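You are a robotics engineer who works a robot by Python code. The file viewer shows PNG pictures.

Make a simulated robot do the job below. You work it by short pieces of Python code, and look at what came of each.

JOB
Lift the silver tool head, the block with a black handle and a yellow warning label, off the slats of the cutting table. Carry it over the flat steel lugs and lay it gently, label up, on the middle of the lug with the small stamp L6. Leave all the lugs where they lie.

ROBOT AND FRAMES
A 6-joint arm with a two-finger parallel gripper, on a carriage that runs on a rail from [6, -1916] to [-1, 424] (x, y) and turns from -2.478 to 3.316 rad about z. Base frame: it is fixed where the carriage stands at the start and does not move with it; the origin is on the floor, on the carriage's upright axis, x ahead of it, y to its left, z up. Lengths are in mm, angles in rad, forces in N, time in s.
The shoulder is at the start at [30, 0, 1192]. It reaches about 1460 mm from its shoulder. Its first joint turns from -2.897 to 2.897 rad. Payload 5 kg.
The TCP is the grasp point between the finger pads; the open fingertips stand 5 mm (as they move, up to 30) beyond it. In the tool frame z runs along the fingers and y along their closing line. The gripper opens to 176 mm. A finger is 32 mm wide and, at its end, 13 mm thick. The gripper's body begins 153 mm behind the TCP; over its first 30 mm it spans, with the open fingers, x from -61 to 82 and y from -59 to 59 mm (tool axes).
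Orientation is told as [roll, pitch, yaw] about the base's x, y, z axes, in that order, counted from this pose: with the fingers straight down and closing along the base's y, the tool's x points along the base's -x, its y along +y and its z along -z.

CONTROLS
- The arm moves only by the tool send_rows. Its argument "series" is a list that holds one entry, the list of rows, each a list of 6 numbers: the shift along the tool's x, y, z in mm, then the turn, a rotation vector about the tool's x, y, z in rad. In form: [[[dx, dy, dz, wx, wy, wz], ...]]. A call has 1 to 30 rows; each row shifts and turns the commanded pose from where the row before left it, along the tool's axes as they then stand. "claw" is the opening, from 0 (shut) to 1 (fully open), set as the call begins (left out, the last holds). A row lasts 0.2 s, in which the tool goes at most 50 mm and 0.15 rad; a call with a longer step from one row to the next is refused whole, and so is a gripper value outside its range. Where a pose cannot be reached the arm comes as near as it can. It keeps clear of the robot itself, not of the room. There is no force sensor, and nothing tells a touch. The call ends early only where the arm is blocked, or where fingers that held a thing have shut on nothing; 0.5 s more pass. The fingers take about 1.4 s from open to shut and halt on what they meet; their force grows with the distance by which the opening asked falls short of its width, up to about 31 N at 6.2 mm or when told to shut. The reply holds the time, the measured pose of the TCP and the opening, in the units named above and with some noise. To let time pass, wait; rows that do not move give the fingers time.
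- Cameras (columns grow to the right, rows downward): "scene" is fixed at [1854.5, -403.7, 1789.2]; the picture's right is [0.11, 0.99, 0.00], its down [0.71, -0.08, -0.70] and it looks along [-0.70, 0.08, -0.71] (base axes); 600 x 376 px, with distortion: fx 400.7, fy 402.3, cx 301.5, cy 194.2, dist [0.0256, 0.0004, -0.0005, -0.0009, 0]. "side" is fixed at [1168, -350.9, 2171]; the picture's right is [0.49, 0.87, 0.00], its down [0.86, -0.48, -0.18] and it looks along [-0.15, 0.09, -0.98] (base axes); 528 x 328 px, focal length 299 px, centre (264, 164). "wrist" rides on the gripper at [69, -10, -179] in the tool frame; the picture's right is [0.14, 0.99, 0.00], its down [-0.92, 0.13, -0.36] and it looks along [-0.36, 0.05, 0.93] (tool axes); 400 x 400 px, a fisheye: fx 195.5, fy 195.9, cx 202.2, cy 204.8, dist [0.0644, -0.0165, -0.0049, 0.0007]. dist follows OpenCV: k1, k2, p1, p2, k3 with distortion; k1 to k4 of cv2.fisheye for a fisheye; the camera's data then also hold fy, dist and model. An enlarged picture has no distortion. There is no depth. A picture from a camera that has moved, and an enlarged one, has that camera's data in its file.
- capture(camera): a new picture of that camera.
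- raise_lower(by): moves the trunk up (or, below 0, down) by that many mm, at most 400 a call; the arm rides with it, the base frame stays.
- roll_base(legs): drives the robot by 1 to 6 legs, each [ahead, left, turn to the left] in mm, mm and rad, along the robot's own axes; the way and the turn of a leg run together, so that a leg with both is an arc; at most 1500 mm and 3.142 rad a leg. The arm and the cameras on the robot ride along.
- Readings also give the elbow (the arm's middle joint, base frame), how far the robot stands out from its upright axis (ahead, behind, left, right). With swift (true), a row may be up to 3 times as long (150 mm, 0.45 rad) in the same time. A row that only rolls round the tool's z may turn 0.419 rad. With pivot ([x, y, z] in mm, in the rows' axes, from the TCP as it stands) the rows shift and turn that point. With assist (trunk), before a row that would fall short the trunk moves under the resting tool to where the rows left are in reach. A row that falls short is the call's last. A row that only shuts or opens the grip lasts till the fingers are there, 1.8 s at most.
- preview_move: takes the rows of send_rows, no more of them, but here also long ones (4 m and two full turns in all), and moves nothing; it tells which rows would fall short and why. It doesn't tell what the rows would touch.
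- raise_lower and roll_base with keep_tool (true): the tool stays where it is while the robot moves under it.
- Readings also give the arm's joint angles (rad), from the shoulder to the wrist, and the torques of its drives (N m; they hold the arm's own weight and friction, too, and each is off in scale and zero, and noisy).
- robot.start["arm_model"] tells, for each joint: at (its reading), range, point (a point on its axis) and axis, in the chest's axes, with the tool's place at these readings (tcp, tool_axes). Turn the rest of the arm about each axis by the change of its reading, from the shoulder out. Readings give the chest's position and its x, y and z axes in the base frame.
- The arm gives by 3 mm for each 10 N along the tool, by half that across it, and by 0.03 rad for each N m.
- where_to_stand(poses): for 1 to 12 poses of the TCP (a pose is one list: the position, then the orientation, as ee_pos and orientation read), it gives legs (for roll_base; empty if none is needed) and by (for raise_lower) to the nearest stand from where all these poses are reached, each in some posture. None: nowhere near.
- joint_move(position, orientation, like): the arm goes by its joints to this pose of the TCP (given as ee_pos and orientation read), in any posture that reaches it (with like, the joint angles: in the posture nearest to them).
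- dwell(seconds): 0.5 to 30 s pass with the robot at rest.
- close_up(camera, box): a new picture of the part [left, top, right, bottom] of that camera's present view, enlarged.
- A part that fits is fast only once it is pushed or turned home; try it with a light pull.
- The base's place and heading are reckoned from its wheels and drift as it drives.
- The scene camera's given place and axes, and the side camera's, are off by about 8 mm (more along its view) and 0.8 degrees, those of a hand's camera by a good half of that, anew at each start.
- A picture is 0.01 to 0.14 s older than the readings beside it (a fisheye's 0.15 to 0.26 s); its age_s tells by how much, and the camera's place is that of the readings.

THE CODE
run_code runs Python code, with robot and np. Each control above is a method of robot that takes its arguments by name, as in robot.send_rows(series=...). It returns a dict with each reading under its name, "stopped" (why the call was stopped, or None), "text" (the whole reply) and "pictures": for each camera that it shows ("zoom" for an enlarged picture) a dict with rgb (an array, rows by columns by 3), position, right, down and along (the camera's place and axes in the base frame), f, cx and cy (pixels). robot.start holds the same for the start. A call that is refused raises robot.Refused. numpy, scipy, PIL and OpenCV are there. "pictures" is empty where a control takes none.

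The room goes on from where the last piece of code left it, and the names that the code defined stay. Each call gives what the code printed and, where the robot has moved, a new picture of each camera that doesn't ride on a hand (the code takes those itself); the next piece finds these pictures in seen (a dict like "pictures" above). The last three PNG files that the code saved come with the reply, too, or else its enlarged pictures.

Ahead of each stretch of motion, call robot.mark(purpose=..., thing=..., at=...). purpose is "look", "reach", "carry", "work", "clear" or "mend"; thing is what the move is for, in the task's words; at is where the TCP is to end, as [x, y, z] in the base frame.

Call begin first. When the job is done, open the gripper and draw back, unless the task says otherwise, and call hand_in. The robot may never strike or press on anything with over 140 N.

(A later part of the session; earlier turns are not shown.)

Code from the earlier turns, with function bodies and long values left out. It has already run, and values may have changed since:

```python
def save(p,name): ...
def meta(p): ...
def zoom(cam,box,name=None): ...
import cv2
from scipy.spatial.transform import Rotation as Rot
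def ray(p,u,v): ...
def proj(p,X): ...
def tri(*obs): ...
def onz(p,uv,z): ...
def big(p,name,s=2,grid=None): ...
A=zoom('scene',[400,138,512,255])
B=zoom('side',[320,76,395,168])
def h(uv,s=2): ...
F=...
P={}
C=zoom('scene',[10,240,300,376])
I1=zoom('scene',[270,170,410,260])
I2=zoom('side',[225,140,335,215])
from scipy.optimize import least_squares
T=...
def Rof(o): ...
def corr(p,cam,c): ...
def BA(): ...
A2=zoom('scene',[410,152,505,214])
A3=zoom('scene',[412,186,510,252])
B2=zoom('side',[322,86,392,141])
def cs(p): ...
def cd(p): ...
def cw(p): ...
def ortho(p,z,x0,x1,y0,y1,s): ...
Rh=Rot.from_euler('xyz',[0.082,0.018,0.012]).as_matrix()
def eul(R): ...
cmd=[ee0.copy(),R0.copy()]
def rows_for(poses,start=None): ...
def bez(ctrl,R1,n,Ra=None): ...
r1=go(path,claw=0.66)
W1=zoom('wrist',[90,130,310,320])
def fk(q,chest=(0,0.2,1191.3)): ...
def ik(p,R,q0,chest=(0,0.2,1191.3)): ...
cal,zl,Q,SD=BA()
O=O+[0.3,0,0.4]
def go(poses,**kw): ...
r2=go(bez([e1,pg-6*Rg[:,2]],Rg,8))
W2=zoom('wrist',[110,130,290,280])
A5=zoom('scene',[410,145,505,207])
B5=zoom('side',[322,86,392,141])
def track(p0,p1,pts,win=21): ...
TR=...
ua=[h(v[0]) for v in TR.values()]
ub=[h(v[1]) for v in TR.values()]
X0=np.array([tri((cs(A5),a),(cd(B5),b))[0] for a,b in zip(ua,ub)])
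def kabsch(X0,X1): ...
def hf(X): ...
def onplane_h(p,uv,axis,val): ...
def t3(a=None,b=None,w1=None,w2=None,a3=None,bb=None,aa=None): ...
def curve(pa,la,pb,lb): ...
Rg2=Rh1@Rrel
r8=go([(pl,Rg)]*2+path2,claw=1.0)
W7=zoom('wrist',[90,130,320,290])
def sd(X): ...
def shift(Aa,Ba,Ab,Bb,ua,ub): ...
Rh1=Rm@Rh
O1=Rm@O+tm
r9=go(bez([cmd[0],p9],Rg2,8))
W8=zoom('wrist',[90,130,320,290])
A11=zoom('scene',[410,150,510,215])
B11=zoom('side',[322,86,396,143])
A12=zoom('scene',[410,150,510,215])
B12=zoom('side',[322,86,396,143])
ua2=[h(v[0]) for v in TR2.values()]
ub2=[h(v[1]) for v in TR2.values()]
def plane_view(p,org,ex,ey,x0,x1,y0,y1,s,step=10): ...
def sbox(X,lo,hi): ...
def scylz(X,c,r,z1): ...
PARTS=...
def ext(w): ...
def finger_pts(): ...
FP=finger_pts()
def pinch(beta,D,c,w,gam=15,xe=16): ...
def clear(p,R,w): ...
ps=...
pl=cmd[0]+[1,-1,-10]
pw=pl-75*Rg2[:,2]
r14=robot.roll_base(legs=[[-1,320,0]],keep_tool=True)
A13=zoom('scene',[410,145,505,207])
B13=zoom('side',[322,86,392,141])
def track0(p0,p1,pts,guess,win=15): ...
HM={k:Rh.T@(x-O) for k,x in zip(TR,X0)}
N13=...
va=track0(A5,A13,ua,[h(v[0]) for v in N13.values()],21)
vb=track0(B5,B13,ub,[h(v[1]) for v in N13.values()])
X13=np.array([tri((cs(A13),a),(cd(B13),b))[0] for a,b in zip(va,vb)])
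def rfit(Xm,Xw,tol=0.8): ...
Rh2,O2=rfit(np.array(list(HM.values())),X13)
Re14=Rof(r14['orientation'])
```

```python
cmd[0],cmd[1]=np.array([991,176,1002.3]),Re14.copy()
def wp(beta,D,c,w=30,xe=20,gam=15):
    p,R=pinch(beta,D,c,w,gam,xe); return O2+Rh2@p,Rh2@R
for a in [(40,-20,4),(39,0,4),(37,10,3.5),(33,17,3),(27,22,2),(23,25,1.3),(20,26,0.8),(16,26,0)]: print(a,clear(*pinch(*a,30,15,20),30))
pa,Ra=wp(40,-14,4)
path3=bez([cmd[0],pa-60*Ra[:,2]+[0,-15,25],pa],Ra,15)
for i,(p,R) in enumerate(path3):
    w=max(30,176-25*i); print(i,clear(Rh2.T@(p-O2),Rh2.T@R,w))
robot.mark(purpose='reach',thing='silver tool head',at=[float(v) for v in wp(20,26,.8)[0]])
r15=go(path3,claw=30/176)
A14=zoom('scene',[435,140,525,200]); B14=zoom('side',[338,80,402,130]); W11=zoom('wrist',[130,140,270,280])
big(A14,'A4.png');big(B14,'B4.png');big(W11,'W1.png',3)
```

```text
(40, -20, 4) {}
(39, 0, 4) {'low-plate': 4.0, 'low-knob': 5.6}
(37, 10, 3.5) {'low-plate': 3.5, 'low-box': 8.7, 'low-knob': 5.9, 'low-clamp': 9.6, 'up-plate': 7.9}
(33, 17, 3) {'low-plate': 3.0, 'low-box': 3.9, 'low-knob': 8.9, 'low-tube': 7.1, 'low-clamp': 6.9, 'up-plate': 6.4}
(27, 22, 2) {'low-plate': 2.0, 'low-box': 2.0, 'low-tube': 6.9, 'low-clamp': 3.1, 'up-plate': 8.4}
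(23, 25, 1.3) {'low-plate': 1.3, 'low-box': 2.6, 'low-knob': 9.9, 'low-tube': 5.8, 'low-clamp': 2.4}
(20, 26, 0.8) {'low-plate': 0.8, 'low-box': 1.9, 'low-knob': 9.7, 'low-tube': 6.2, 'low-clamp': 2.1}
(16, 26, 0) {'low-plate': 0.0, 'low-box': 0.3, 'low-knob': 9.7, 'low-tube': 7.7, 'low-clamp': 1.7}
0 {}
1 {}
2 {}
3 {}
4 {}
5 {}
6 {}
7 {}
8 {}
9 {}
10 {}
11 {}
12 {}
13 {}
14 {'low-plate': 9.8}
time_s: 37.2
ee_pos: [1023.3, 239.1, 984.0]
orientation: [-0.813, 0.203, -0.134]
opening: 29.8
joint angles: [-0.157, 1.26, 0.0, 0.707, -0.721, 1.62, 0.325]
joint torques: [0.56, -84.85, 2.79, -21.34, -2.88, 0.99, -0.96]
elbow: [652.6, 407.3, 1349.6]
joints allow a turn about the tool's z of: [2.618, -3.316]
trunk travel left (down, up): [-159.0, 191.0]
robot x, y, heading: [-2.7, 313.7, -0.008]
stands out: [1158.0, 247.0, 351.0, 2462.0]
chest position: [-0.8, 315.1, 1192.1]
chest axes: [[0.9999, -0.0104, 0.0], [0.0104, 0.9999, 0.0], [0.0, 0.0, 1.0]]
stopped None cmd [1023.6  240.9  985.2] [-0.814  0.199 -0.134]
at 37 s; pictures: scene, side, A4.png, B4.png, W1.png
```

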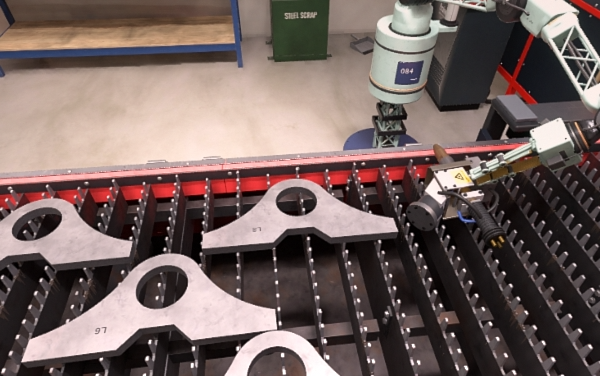

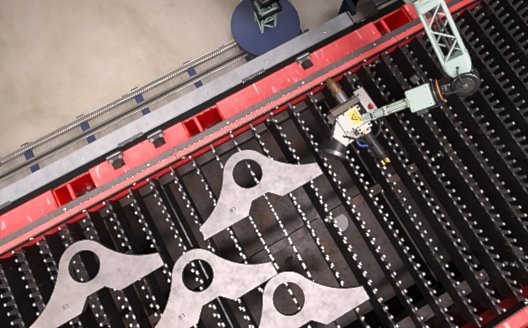

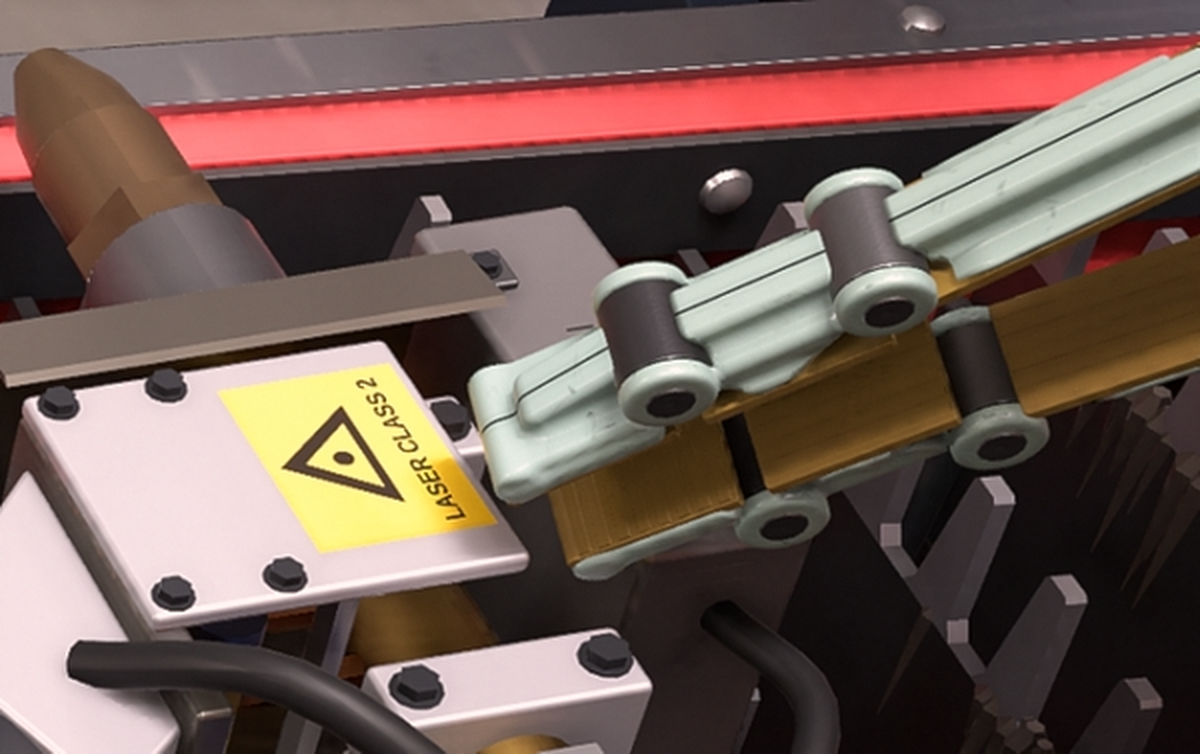

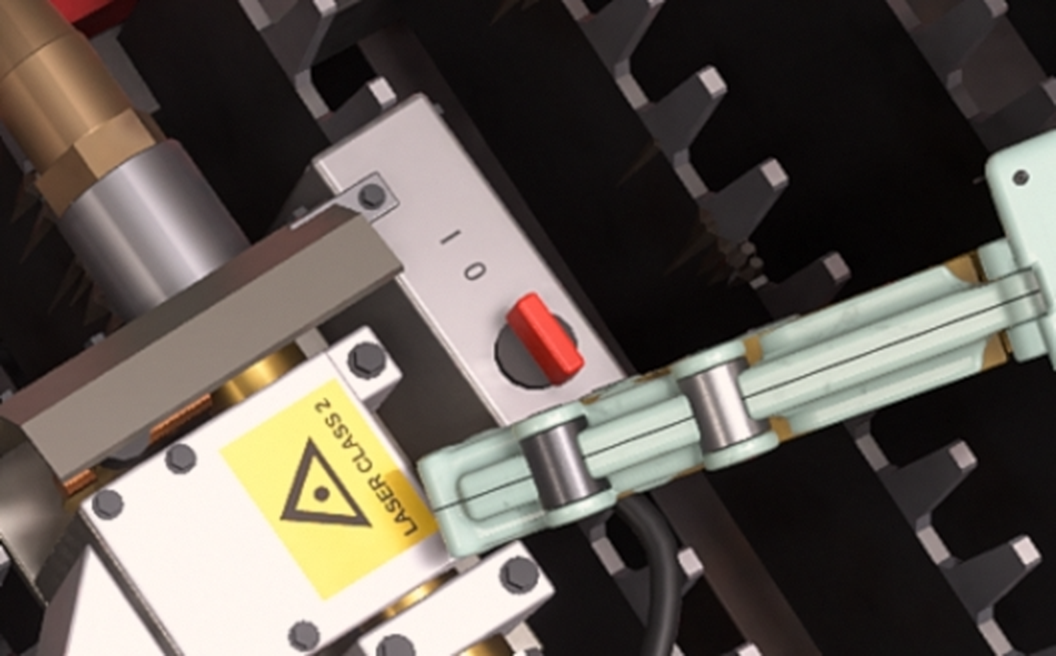

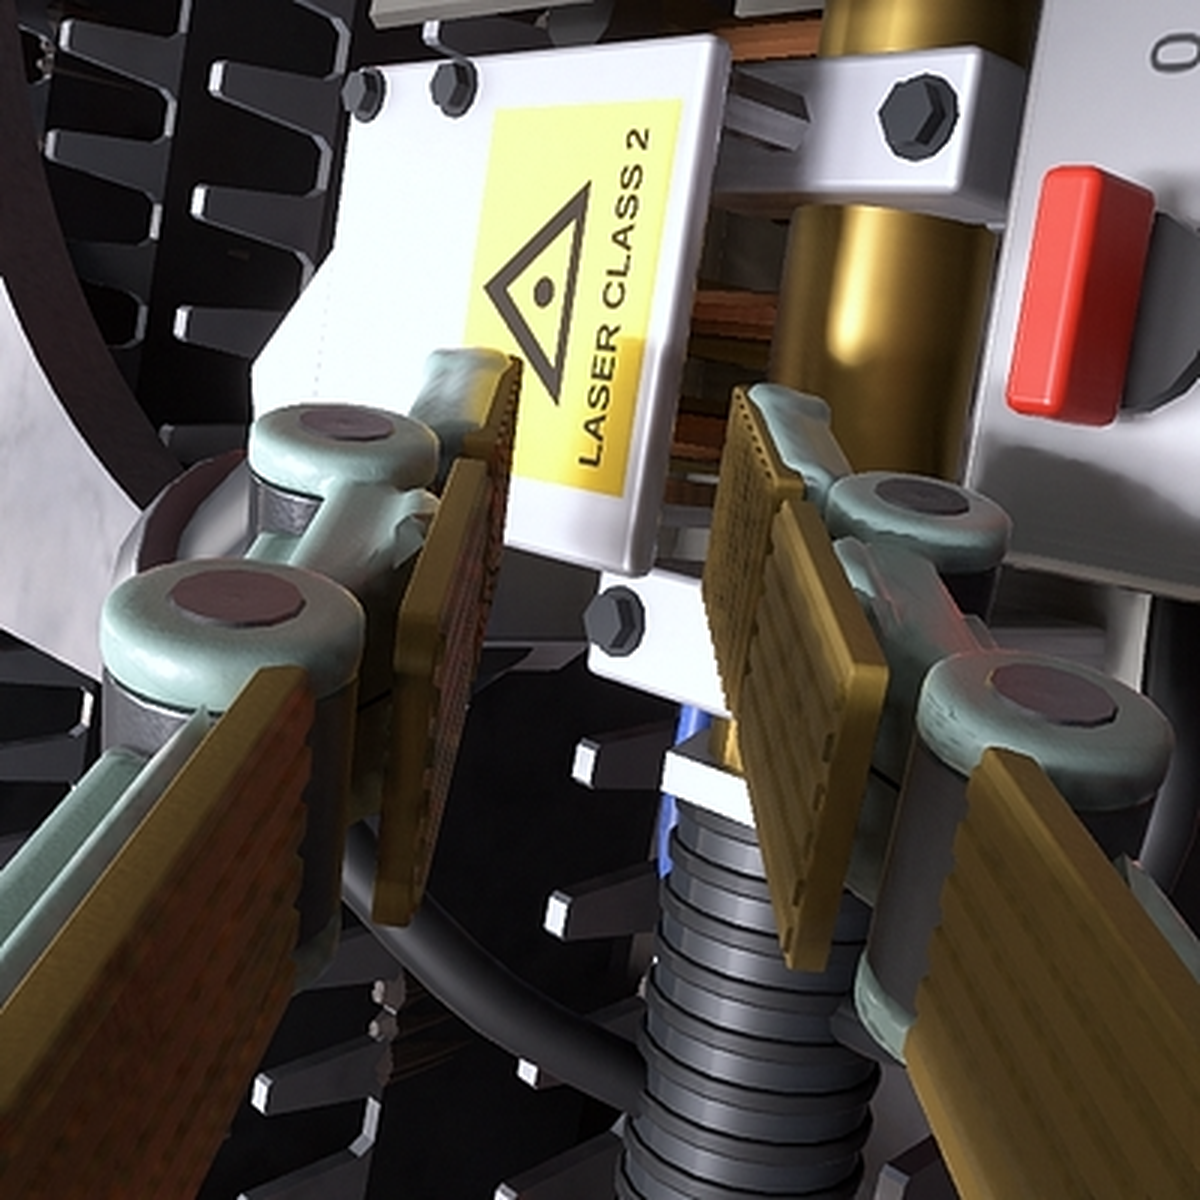

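```python
e15=np.array(r15['ee_pos']); Re15=Rof(r15['orientation'])
HM['s1']=np.array([-35.6,-40.2,2.7]); HM['c3']=Rh.T@(Q['c3']-O)
for k,v in HM.items(): print(k,v.round(1))
# wrist camera in the tool frame (mean over the readings so far)
mounts=[]
for r,Wp in ((r1,W1),(r2,W2),(r8,W7),(r9,W8),(r15,W11)):
    e=np.array(r['ee_pos']); R=Rof(r['orientation']); c=cw(Wp)
    mounts.append(np.r_[R.T@(c['position']-e),R.T@c['right'],R.T@c['down'],R.T@c['along']])
print(np.round(mounts,3)[:,:6]); mt=np.mean(mounts,0)
def wtool(Wp):
    q=dict(Wp); U,_,Vt=np.linalg.svd(mt[3:].reshape(3,3)); q['position']=mt[:3]; q['right'],q['down'],q['along']=U@Vt; return q
def pnp(Wp,feats,p0,R0_,s=3):
    c=wtool(Wp)
    def f(x):
        R=R0_@Rot.from_rotvec(x[3:]).as_matrix()
        return np.r_[np.concatenate([proj(c,R.T@(HM[k]-p0-x[:3]))-h(uv,s) for k,uv in feats.items()]),x[3:]/0.01]
    so=least_squares(f,np.zeros(6),x_scale=[1,1,1,.01,.01,.01]); print('pnp res',so.fun.round(1)); return p0+so.x[:3],R0_@Rot.from_rotvec(so.x[3:]).as_matrix()
pw_,Rw_=pinch(40,-14,4,30,15,20)
pp,Rp=pnp(W11,{'dot':(544,292),'s2':(449,87),'s1':(360,94),'c3':(912,117),'c1':(608,621),'bx_bl':(968,556)},pw_,Rw_)
print('wrist: offset in tool axes',(Rw_.T@(pp-pw_)).round(1),Rot.from_matrix(Rw_.T@Rp).as_rotvec().round(3))
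print('readings',(Ra.T@(e15-pa)).round(1),Rot.from_matrix(Ra.T@Re15).as_rotvec().round(3))
w=29.8; ex=ext(w)
for nm,v,uv in (('lowtip',[16,w/2+.5,ex],(735,389)),('uptip',[16,-w/2-.5,ex],(521,358)),('K1low',[16,w/2+18.3,ex-44.5],(920,495)),('K1up',[16,-w/2-18.3,ex-44.5],(346,424))):
    print(nm,(proj(wtool(W11),v)-h(uv,3)).round(1),W11['f'])
def tool_from_fixed(obs,p0,R):
    def f(x): return np.concatenate([proj(c,p0+R@(x+np.array(v)))-h(uv) for c,v,uv in obs])
    so=least_squares(f,np.zeros(3)); print('res',so.fun.round(1)); return so.x
obs=[(cs(A14),[-16,w/2+18.3,ex-44.5],(784,527)),(cs(A14),[-16,-w/2-18.3,ex-44.5],(671,404)),(cs(A14),[-16,w/2+19.5,ex-94.3],(1000,448)),(cs(A14),[-16,-w/2-19.5,ex-94.3],(889,313)),
(cd(B14),[0,-w/2-18.3,ex-44.5],(565,466)),(cd(B14),[0,-w/2-19.5,ex-94.3],(724,404))]
print('fixed: offset in tool axes',tool_from_fixed(obs,pa,Re15).round(1))
for X in ([35,4,-5],[35,4,-30],[35,4,-60]): print(proj(wtool(W11),Rp.T@(X-pp))*3)
```

```text
dot [-1.4 18.4  1.6]
s2 [-35.9 -12.6   2.1]
s3 [ 34.  -40.9   3.5]
s4 [ 34.1 -12.7   3.3]
c1 [ 53.   17.8 -23.9]
c2 [ 52.7  66.  -24.8]
bx_br [ 27.3 131.4 -22.5]
bx_bl [ 27.1  88.1 -21.2]
w2 [ 18.4 -96.3 -14.2]
sw2 [  7.6 108.9  -1.2]
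s1 [-35.6 -40.2   2.7]
c3 [-34.5  67.  -25.5]
[[  71.922  -10.299 -181.629    0.134    0.991   -0.006]
 [  70.718  -11.812 -182.978    0.136    0.991   -0.007]
 [  71.171   -9.755 -181.586    0.136    0.991   -0.009]
 [  71.833  -10.901 -183.985    0.135    0.991   -0.006]
 [  72.083  -12.202 -182.767    0.137    0.991   -0.008]]
pnp res [-0.5  1.9  0.4 -0.2 -0.8 -0.3  3.  -0.6  1.3  1.6 -3.2 -2.  -1.1 -0.9 -0.4]
wrist: offset in tool axes [-1.4  1.1  2.2] [-0.011 -0.009 -0.004]
readings [-0.1 -0.4  2.1] [-0.001  0.003 -0.003]
lowtip [2.2 0.9] 515.8
uptip [1.3 1.7] 515.8
K1low [1.6 6.7] 515.8
K1up [0.7 5.9] 515.8
res [ 0.6  0.4 -0.3 -0.4  0.8  0.1 -0.8 -0.  -0.3 -0.9 -0.   0.9]
fixed: offset in tool axes [-1.8  2.   0.3]
[490.95466838 508.41251707]
[597.14507093 513.00716942]
[708.75807809 517.83644733]
at 37 s; pictures: none, as the robot has not moved
```

```python
cmd[0]=pa+Ra@np.array([-1.7,1.6,1.0])
keys=np.array([(40,-14,4,20),(39,0,4,20),(37,10,3.5,19.5),(33,17,3,18.5),(27,22,2,18),(23,25,1.3,18),(20,26,0.8,18)],float)
def along_keys(keys,n,w=30,frame=None):
    Of,Rf=frame or (O2,Rh2)
    L=np.r_[0,np.cumsum(np.hypot(np.diff(keys[:,0])*2,np.diff(keys[:,1])))]; out=[]
    for i in range(1,n+1):
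        t=i/n; s=(3*t*t-2*t**3)*L[-1]; k=[np.interp(s,L,keys[:,j]) for j in range(4)]
        p,R=pinch(k[0],k[1],k[2],w,15,k[3]); out.append((Of+Rf@p,Rf@R))
    return out
r16=go(along_keys(keys,15))
A15=zoom('scene',[435,145,525,205]); B15=zoom('side',[335,86,399,136]); W12=zoom('wrist',[130,140,270,280])
big(A15,'A4.png');big(B15,'B4.png');big(W12,'W1.png',3)
```

```text
time_s: 40.5
ee_pos: [1009.6, 214.2, 964.8]
orientation: [-1.16, 0.126, -0.183]
opening: 29.8
joint angles: [-0.195, 1.34, 0.0, 0.761, -1.004, 1.693, 0.52]
joint torques: [2.1, -86.08, 2.26, -21.1, -3.2, 1.54, -0.96]
elbow: [657.9, 431.2, 1296.6]
joints allow a turn about the tool's z of: [2.443, -3.491]
trunk travel left (down, up): [-159.0, 191.0]
robot x, y, heading: [-2.7, 313.7, -0.008]
stands out: [1141.0, 247.0, 352.0, 2462.0]
chest position: [-0.7, 315.3, 1192.1]
chest axes: [[0.9999, -0.0103, -0.0001], [0.0103, 0.9999, -0.0002], [0.0001, 0.0002, 1.0]]
stopped None cmd [1012.3  215.1  962.5] [-1.159  0.124 -0.184]
at 41 s; pictures: scene, side, A4.png, B4.png, W1.png
```

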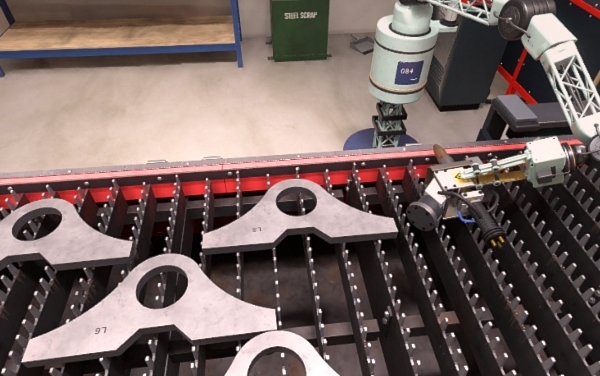

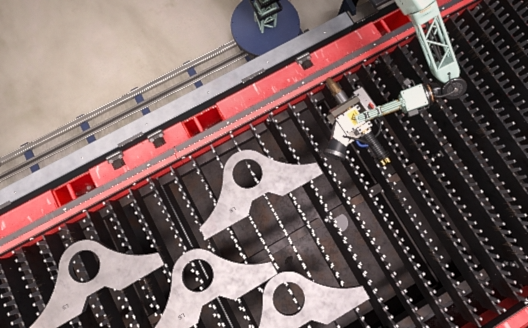

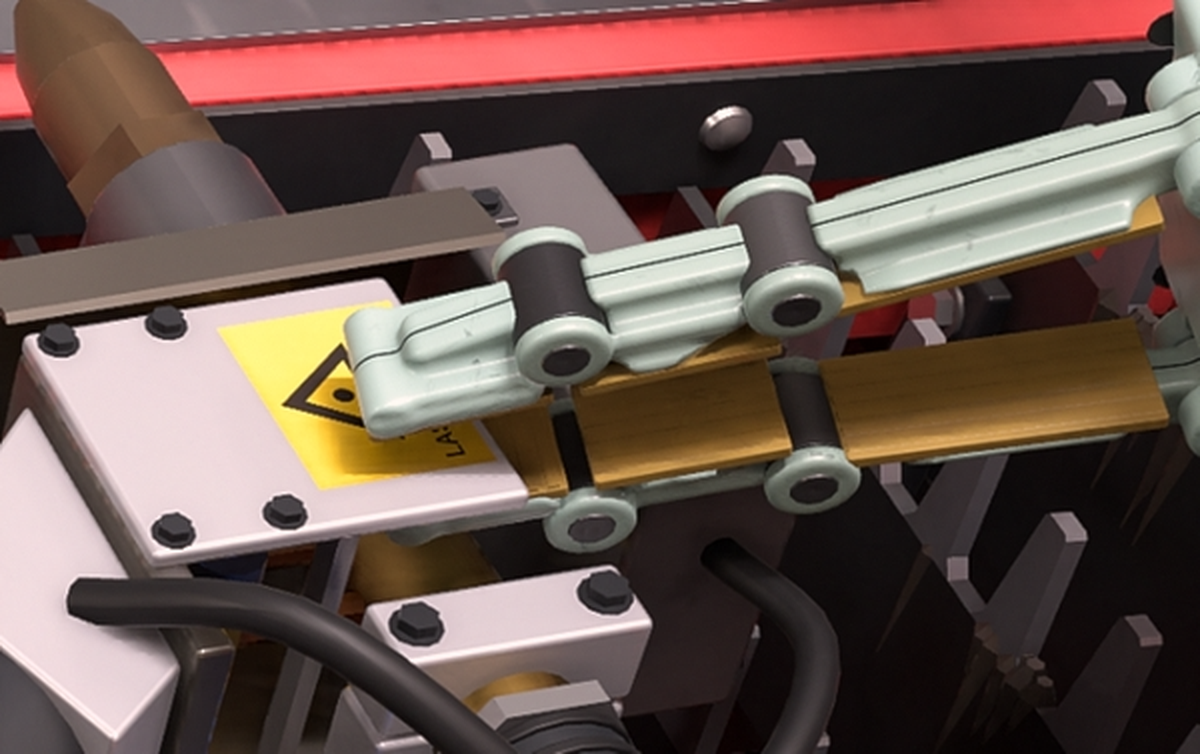

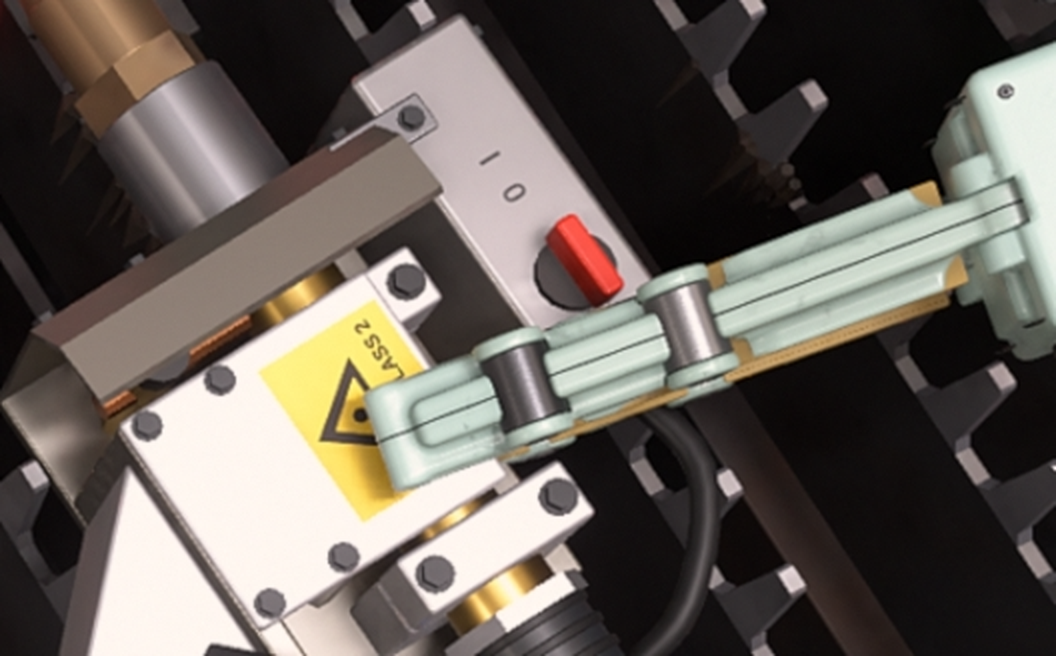

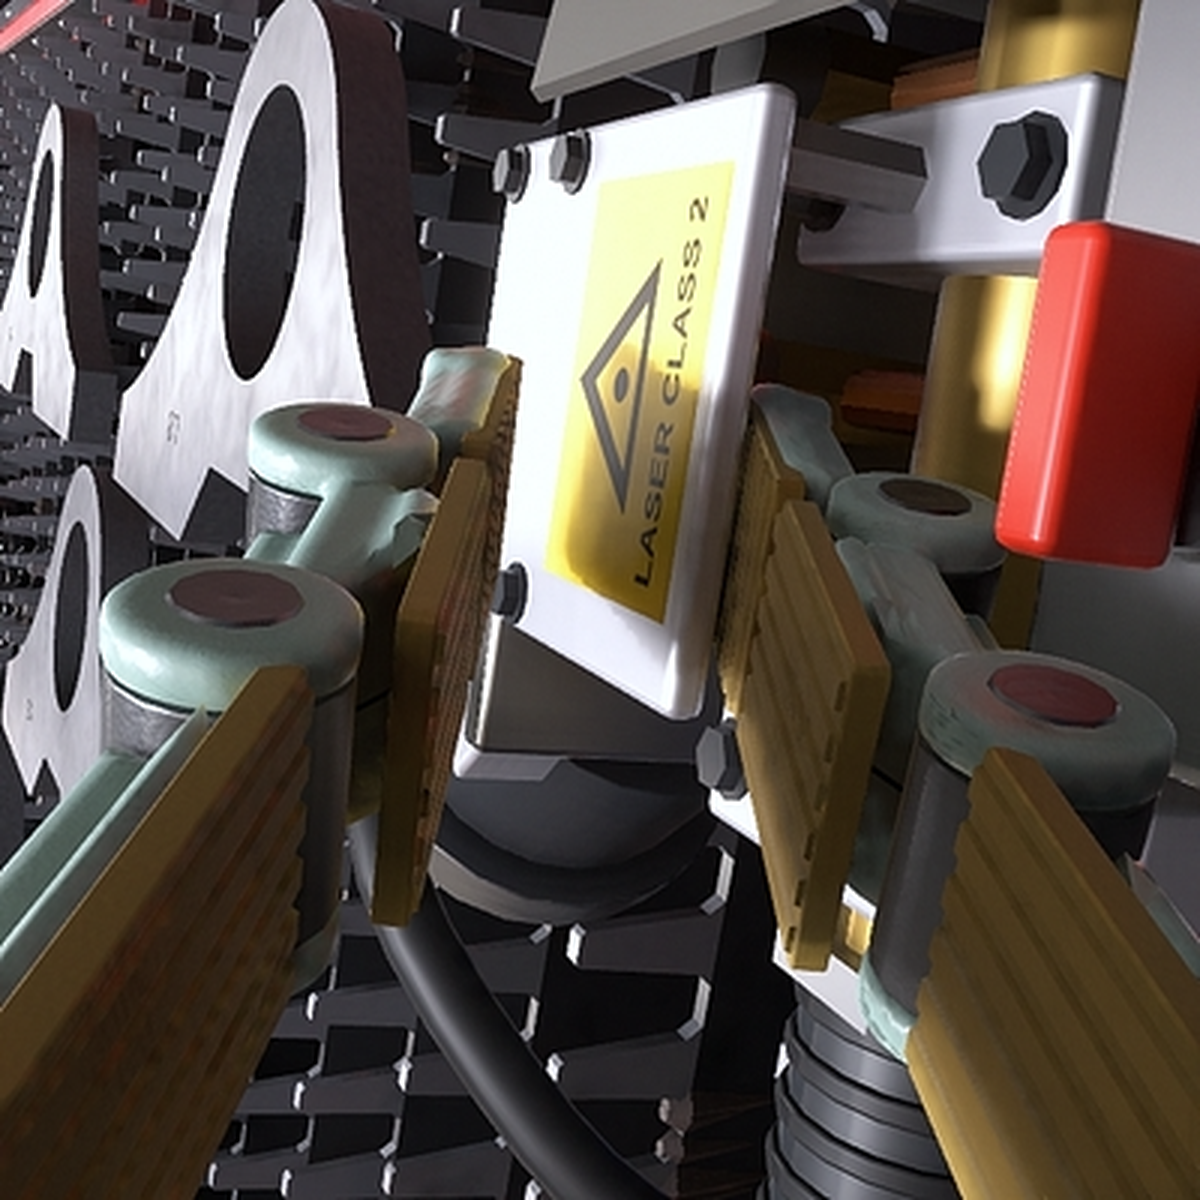

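```python
pb=wp(19,26,-1.5,16,18); pc=wp(17,26,-1.5,14.5,18); pd=wp(16,26,-1.5,14,18)
r17=go([pb,pc,pd,pd,pd],claw=0.0)
A16=zoom('scene',[410,145,515,213]); B16=zoom('side',[322,86,396,143]); W13=zoom('wrist',[130,140,270,280])
big(A16,'A4.png');big(B16,'B4.png');big(W13,'W1.png',3)
```

```text
time_s: 41.6
ee_pos: [1010.6, 215.9, 958.5]
orientation: [-1.213, 0.091, -0.194]
opening: 13.9
joint angles: [-0.204, 1.368, 0.0, 0.749, -1.045, 1.717, 0.565]
joint torques: [2.19, -90.12, 3.1, -22.5, -4.91, 0.49, -1.92]
elbow: [661.4, 437.6, 1277.8]
joints allow a turn about the tool's z of: [2.443, -3.491]
trunk travel left (down, up): [-159.0, 191.0]
robot x, y, heading: [-2.7, 313.7, -0.008]
stands out: [1139.0, 247.0, 351.0, 2462.0]
chest position: [-0.9, 315.2, 1192.1]
chest axes: [[0.9999, -0.0103, 0.0], [0.0103, 0.9999, -0.0001], [0.0, 0.0001, 1.0]]
stopped None cmd [1011.8  216.8  956.8] [-1.227  0.107 -0.19 ]
at 42 s; pictures: scene, side, A4.png, B4.png, W1.png
```

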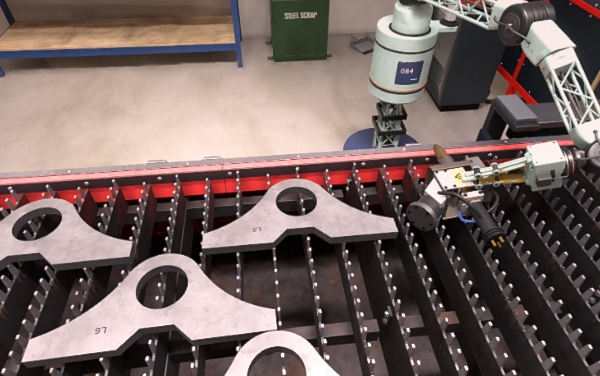

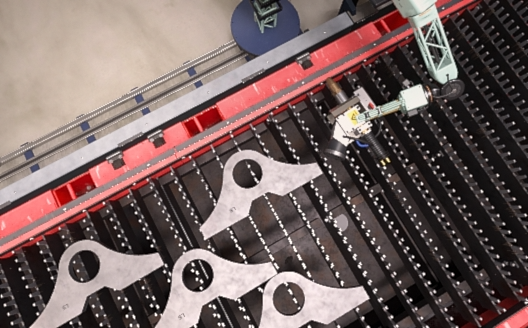

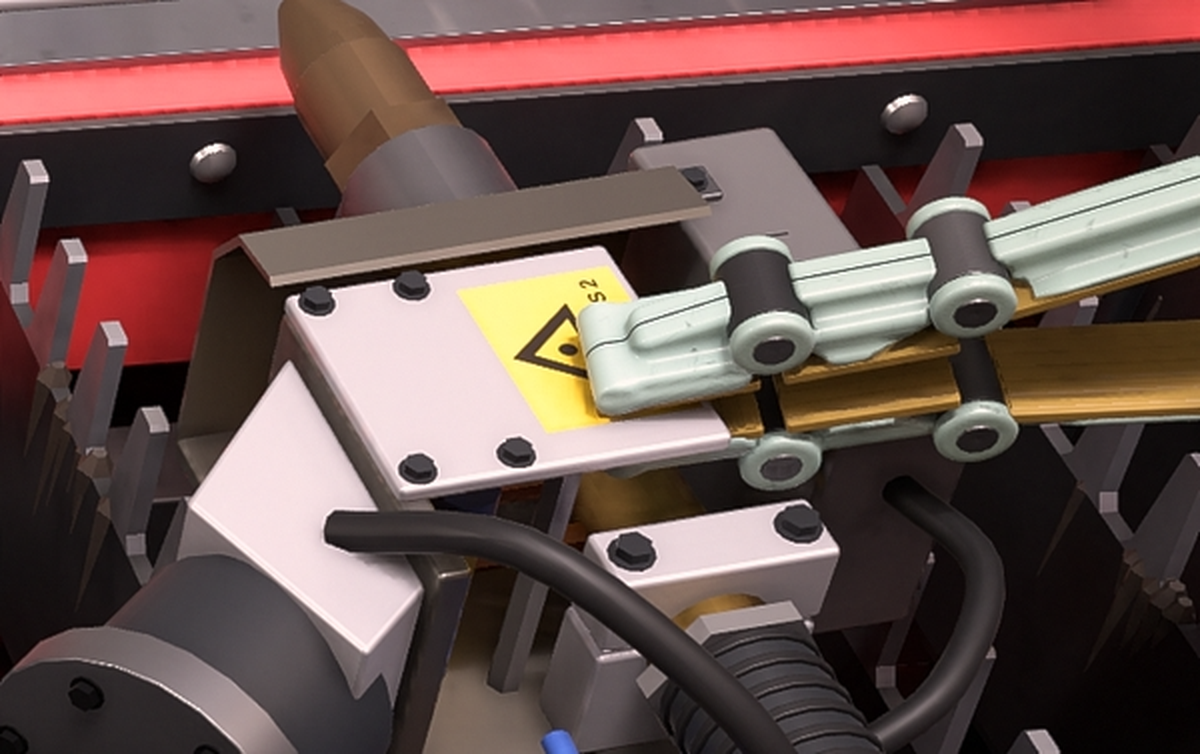

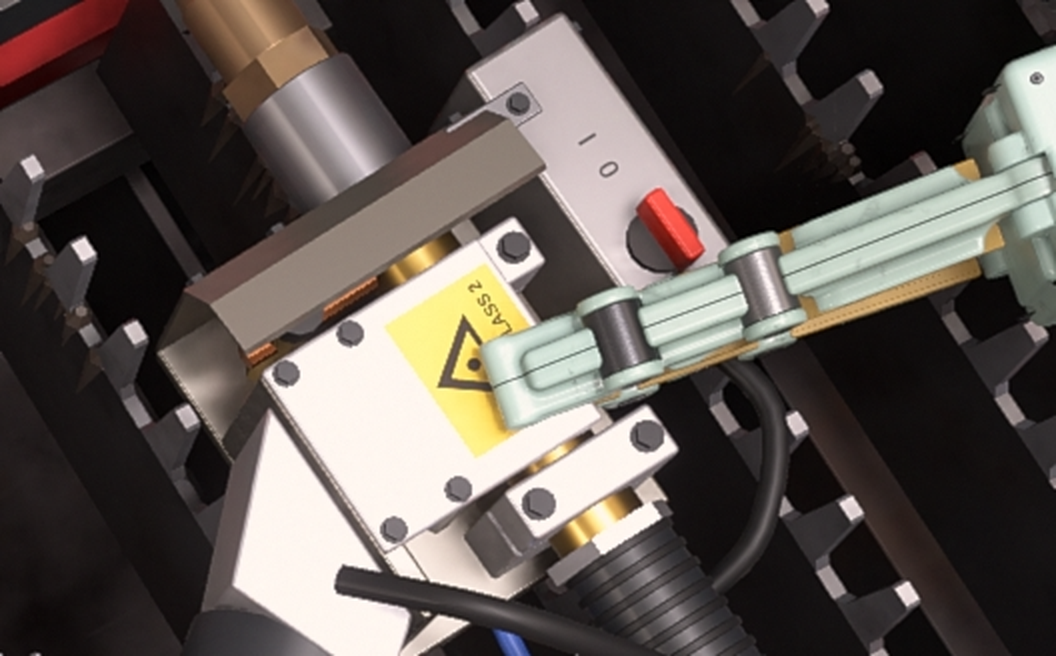

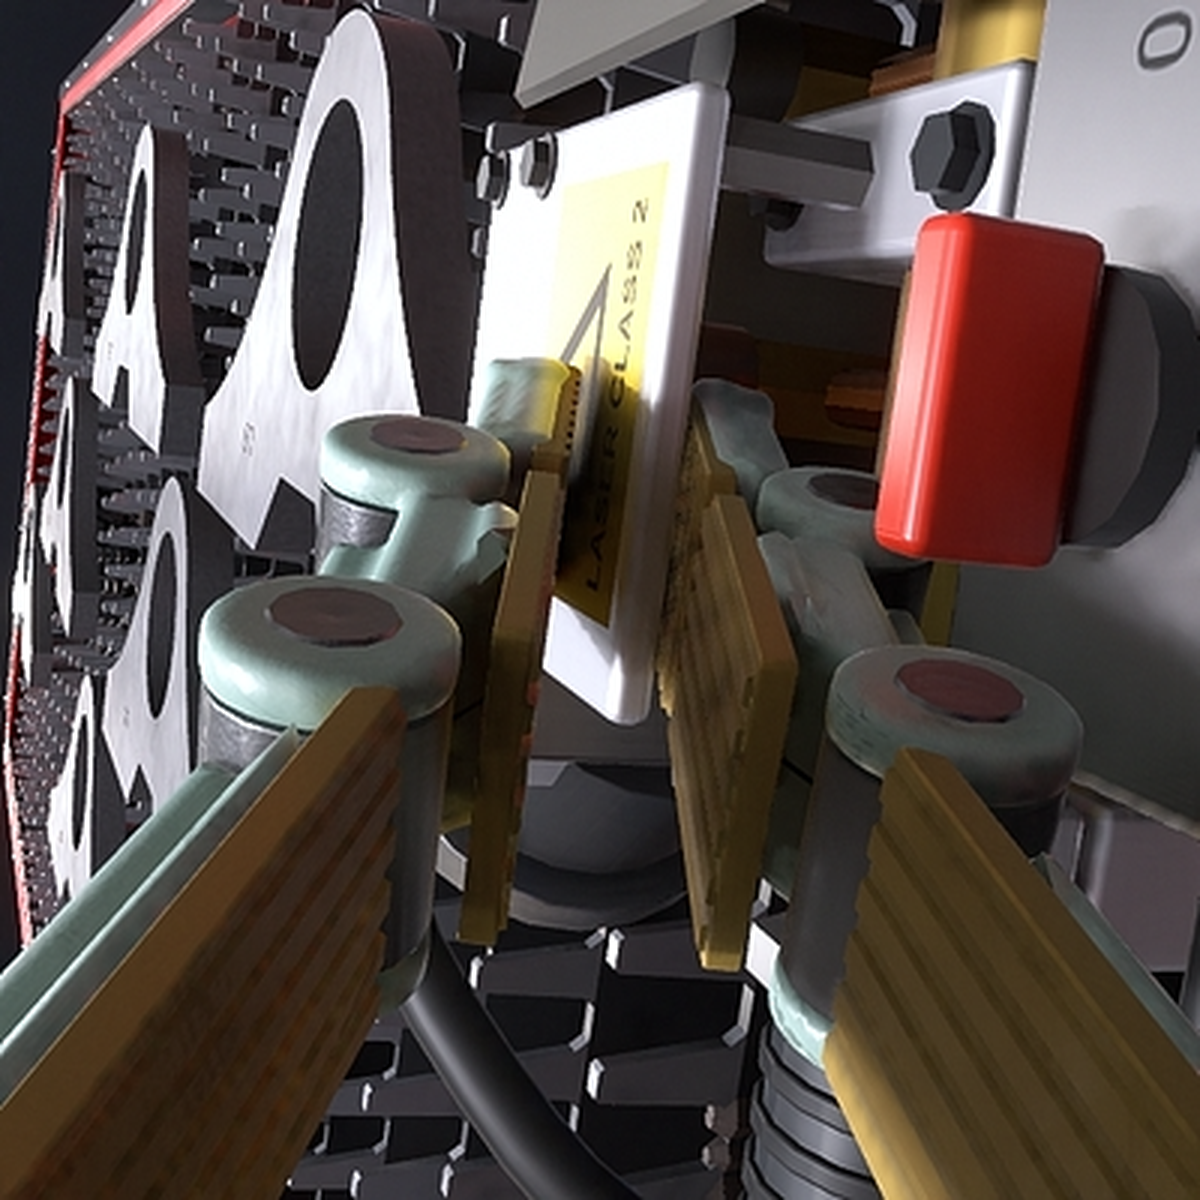

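```python
robot.mark(purpose='carry',thing='silver tool head',at=[1272.,-675.,990.])
def screw(n,piv,rv,dp):
    out=[]
    for i in range(1,n+1):
        t=i/n; s=3*t*t-2*t**3; R=Rot.from_rotvec(np.array(rv)*s).as_matrix()
        out.append((piv+R@(cmd[0]-piv)+s*np.array(dp),R@cmd[1]))
    return out
r18=go(screw(10,np.array([1010,229,847.]),-0.11*Rh2[:,0],[0,0,18]))
A17=zoom('scene',[400,135,520,250]); B17=zoom('side',[322,86,396,143]); W14=zoom('wrist',[130,140,270,280])
big(A17,'A4.png');big(B17,'B4.png');big(W14,'W1.png',3)
```

```text
time_s: 44.1
ee_pos: [1010.5, 230.1, 975.0]
orientation: [-1.286, 0.103, -0.197]
opening: 13.2
joint angles: [-0.223, 1.386, 0.0, 0.714, -1.096, 1.784, 0.539]
joint torques: [2.78, -119.43, 2.29, -27.19, -15.27, 9.07, 0.0]
elbow: [661.6, 450.9, 1269.2]
joints allow a turn about the tool's z of: [2.443, -3.491]
trunk travel left (down, up): [-159.0, 191.0]
robot x, y, heading: [-2.7, 313.7, -0.008]
stands out: [1141.0, 247.0, 351.0, 2462.0]
chest position: [1.2, 314.8, 1192.0]
chest axes: [[0.9999, -0.0101, -0.0016], [0.0101, 0.9999, 0.0001], [0.0016, -0.0001, 1.0]]
stopped None cmd [1011.1  228.9  975.5] [-1.334  0.08  -0.199]
at 44 s; pictures: scene, side, A4.png, B4.png, W1.png
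```

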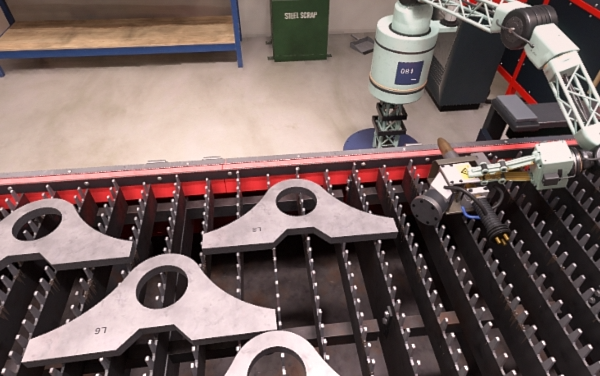

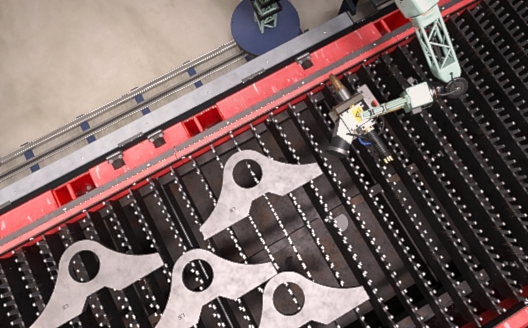

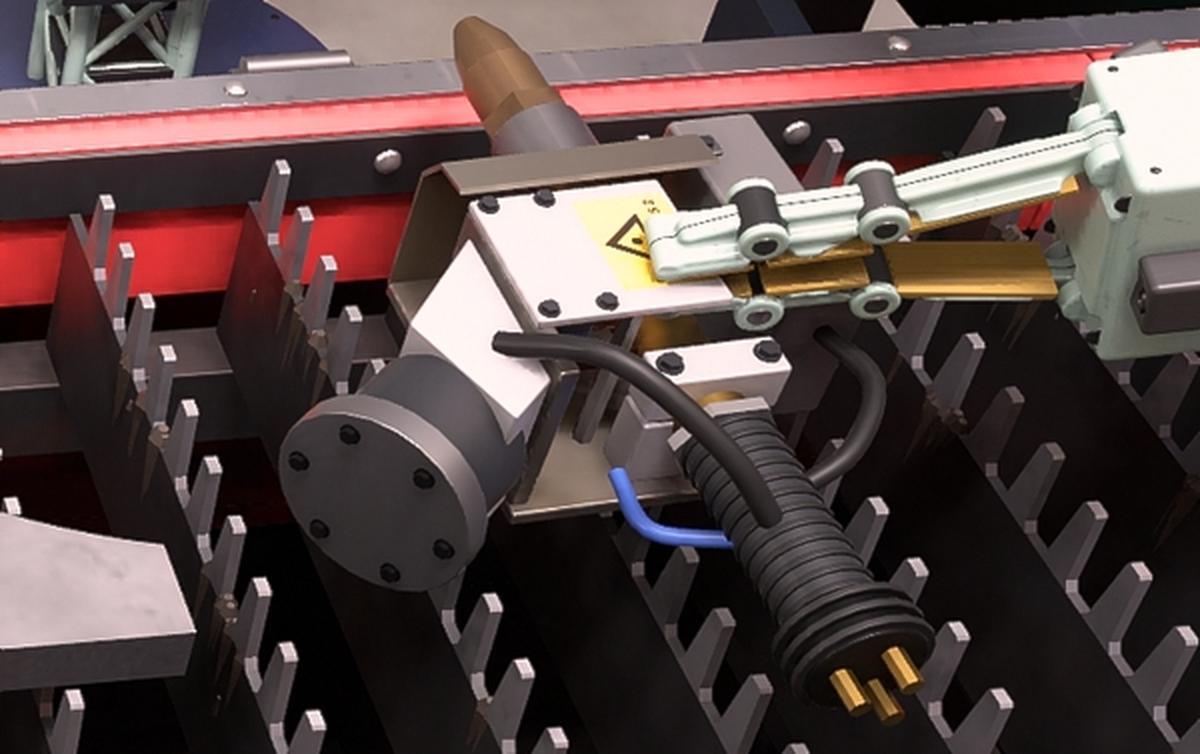

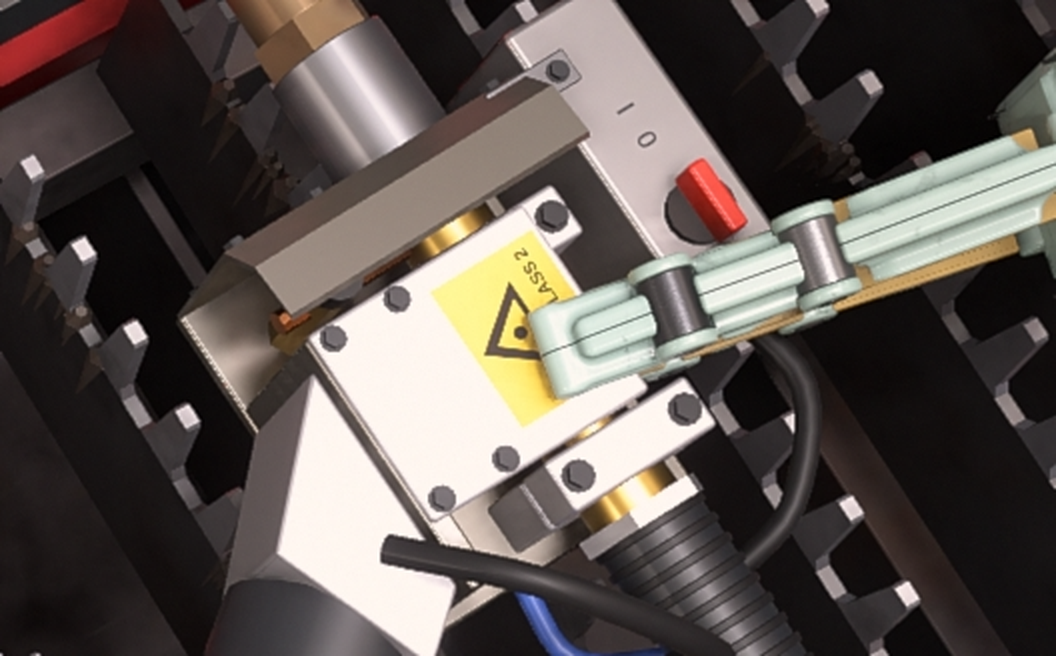

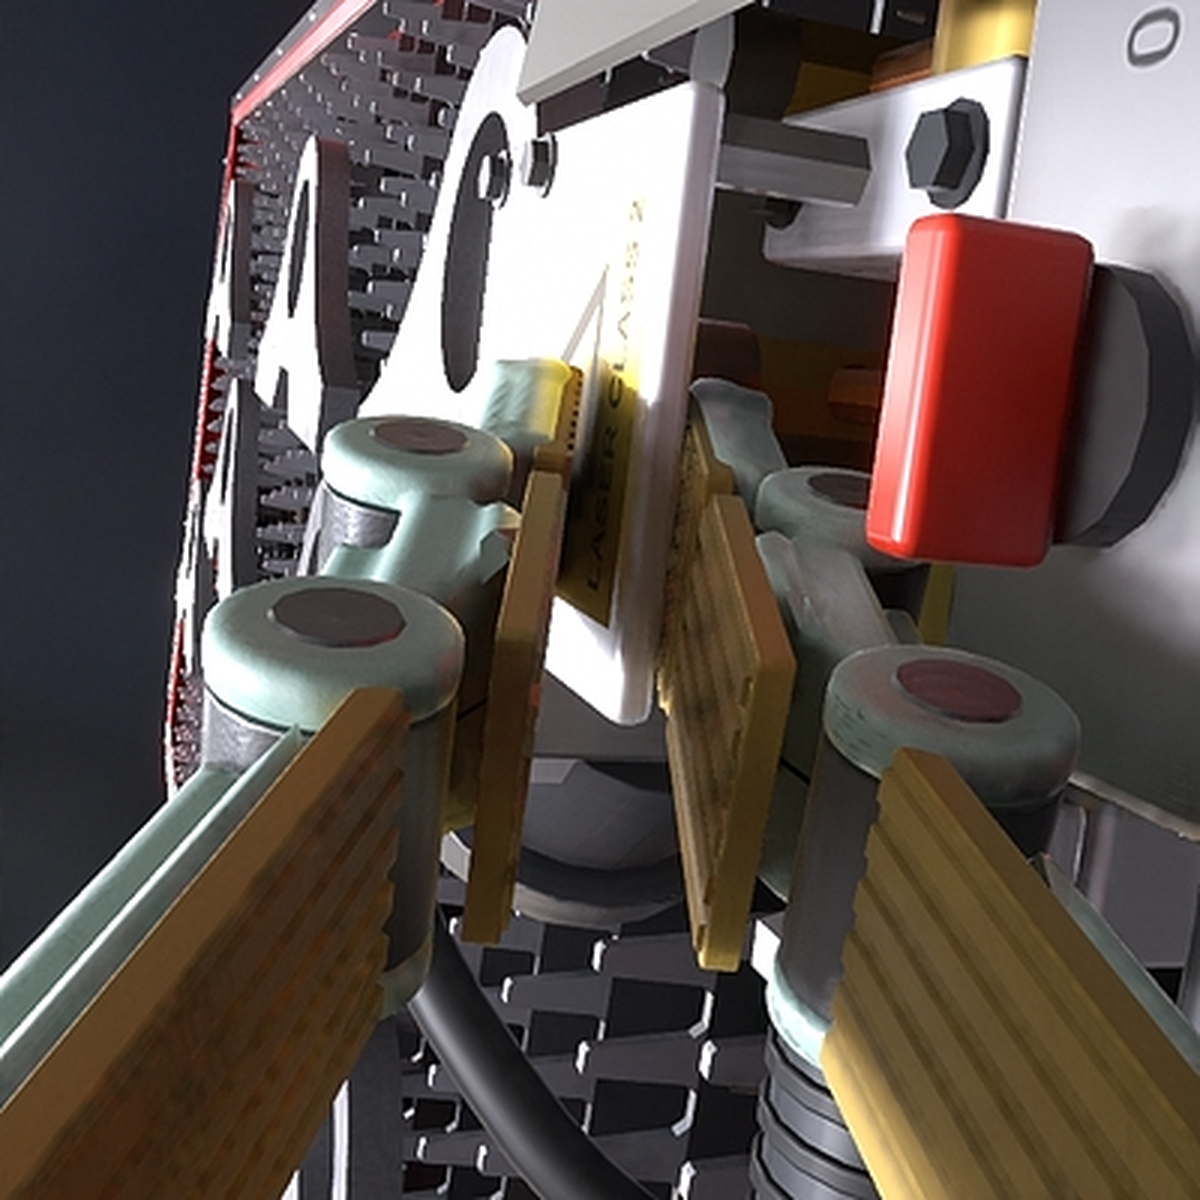

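```python
N17={'s1':((488,204),(333,338)),'s2':((543,198),(397,298)),'s3':((548,307),(441,498)),'s4':((607,300),(505,458)),'c1':((669,362),(578,475)),'c2':((767,349),(684,408)),'w2':((410,324),(278,553)),'dot':((637,240),(520,333)),'lipR':((716,160),(589,134)),'base_fl':((387,284),(180,319)),'bx_fl':((669,123),(507,36))}
HM['lipR']=hf(P['sh_lipR']); HM['base_fl']=hf(P['base_fl']); HM['bx_fl']=hf(P['bx_fl']); HM['bx_fr']=hf(P['bx_fr'])
for k in ['fl_a','fl_b','fl_c','fl_d','fl_e','fl_f','boxscrew']: HM[k]=hf(Q[k])
for k in ['pinL','pinR']: HM[k]=hf(tri((cs(A),h(F[k][0])),(cd(B),h(F[k][1])))[0])
X17=np.array([tri((cs(A17),h(a)),(cd(B17),h(b)))[0] for a,b in N17.values()])
Rh3,O3=rfit(np.array([HM[k] for k in N17]),X17,1.2)
print('flange centre',np.mean([HM[k] for k in ['fl_a','fl_b','fl_c','fl_d','fl_e','fl_f']],0))
teeth=np.mean([tri((cs(I1),h(a)),(cd(I2),h(b)))[0][2] for a,b in list(T.values())[:5]]); print('teeth',teeth,'base z',hf([990,229,teeth]),'base edge',onplane_h(cs(A3),h((385,376)),1,-48),onplane_h(cs(A3),h((384,358)),1,-48),'rear right',onplane_h(cd(B2),h((680,493)),2,-98))
# lug outline
outl=[(52,636),(82,545),(160,517),(240,473),(320,424),(400,364),(450,314),(500,260),(560,217),(650,193),(720,205),(765,235),(800,280),(860,337),(940,383),(1020,410),(1095,427),(1102,508),(748,552),(672,487),(529,504),(436,590)]
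hole=[(514,355),(535,295),(590,253),(650,240),(710,260),(732,310),(715,365),(660,410),(600,423),(545,408)]
LO=np.array([onz(cs(C),h(u),zl)[:2] for u in outl]); LH=np.array([onz(cs(C),h(u),zl)[:2] for u in hole])
cc=least_squares(lambda x:np.linalg.norm(LH-x[:2],axis=1)-x[2],[1243,-697,65]).x
gx,gy=np.meshgrid(np.arange(1100,1450,2.),np.arange(-1000,-380,2.)); GP=np.c_[gx.ravel(),gy.ravel()]
ins=np.array([cv2.pointPolygonTest(LO.astype('f4'),tuple(p),False)>0 for p in GP]); LP=GP[ins&(np.linalg.norm(GP-cc[:2],axis=1)>cc[2])]
print('hole',cc,'bbox centre',(LO.min(0)+LO.max(0))/2,'centroid',LP.mean(0),'outline centroid',GP[ins].mean(0))
from scipy.spatial import ConvexHull
for yaw in (40,50,60,75,90):
    for x in (1285,1295,1305):
        R=Rot.from_euler('z',np.radians(yaw)).as_matrix()[:2,:2]; o=np.array([x,-696])-R@[8,8]; L=(LP-o)@R
        S=L[(L[:,0]>-84)&(L[:,0]<70)&(L[:,1]>-48)&(L[:,1]<70)]; eq=ConvexHull(S).equations
        print(yaw,x,[round(-(eq[:,:2]@c+eq[:,2]).max()) for c in ([17,13],[28,5],[5,5],[10,20])])
```

```text
fit 10 1.04 [0.0206 0.0549 0.0566] [996.6 181.6 970.5]
flange centre [  88.95       -135.06666667  -52.03333333]
teeth 847.0799999999999 base z [  -0.2   48.7 -107.2] base edge [  75.8  -48.  -100.5] [ 72.9 -48.  -96.2] rear right [ 62.9  86.2 -98. ]
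hole [1244.32315319 -698.43819441   66.22368557] bbox centre [1274.1 -696.7] centroid [1315.53532126 -698.22565377] outline centroid [1303.49896786 -698.27219109]
40 1285 [53, 42, 53, 50]
40 1295 [40, 42, 41, 31]
40 1305 [43, 34, 43, 33]
50 1285 [53, 42, 53, 50]
50 1295 [41, 42, 44, 32]
50 1305 [42, 36, 44, 33]
60 1285 [53, 42, 53, 50]
60 1295 [53, 42, 53, 50]
60 1305 [44, 38, 48, 36]
75 1285 [53, 42, 53, 50]
75 1295 [53, 42, 53, 50]
75 1305 [53, 42, 51, 50]
90 1285 [52, 41, 52, 49]
90 1295 [40, 41, 50, 34]
90 1305 [46, 41, 52, 40]
at 44 s; pictures: none, as the robot has not moved
```

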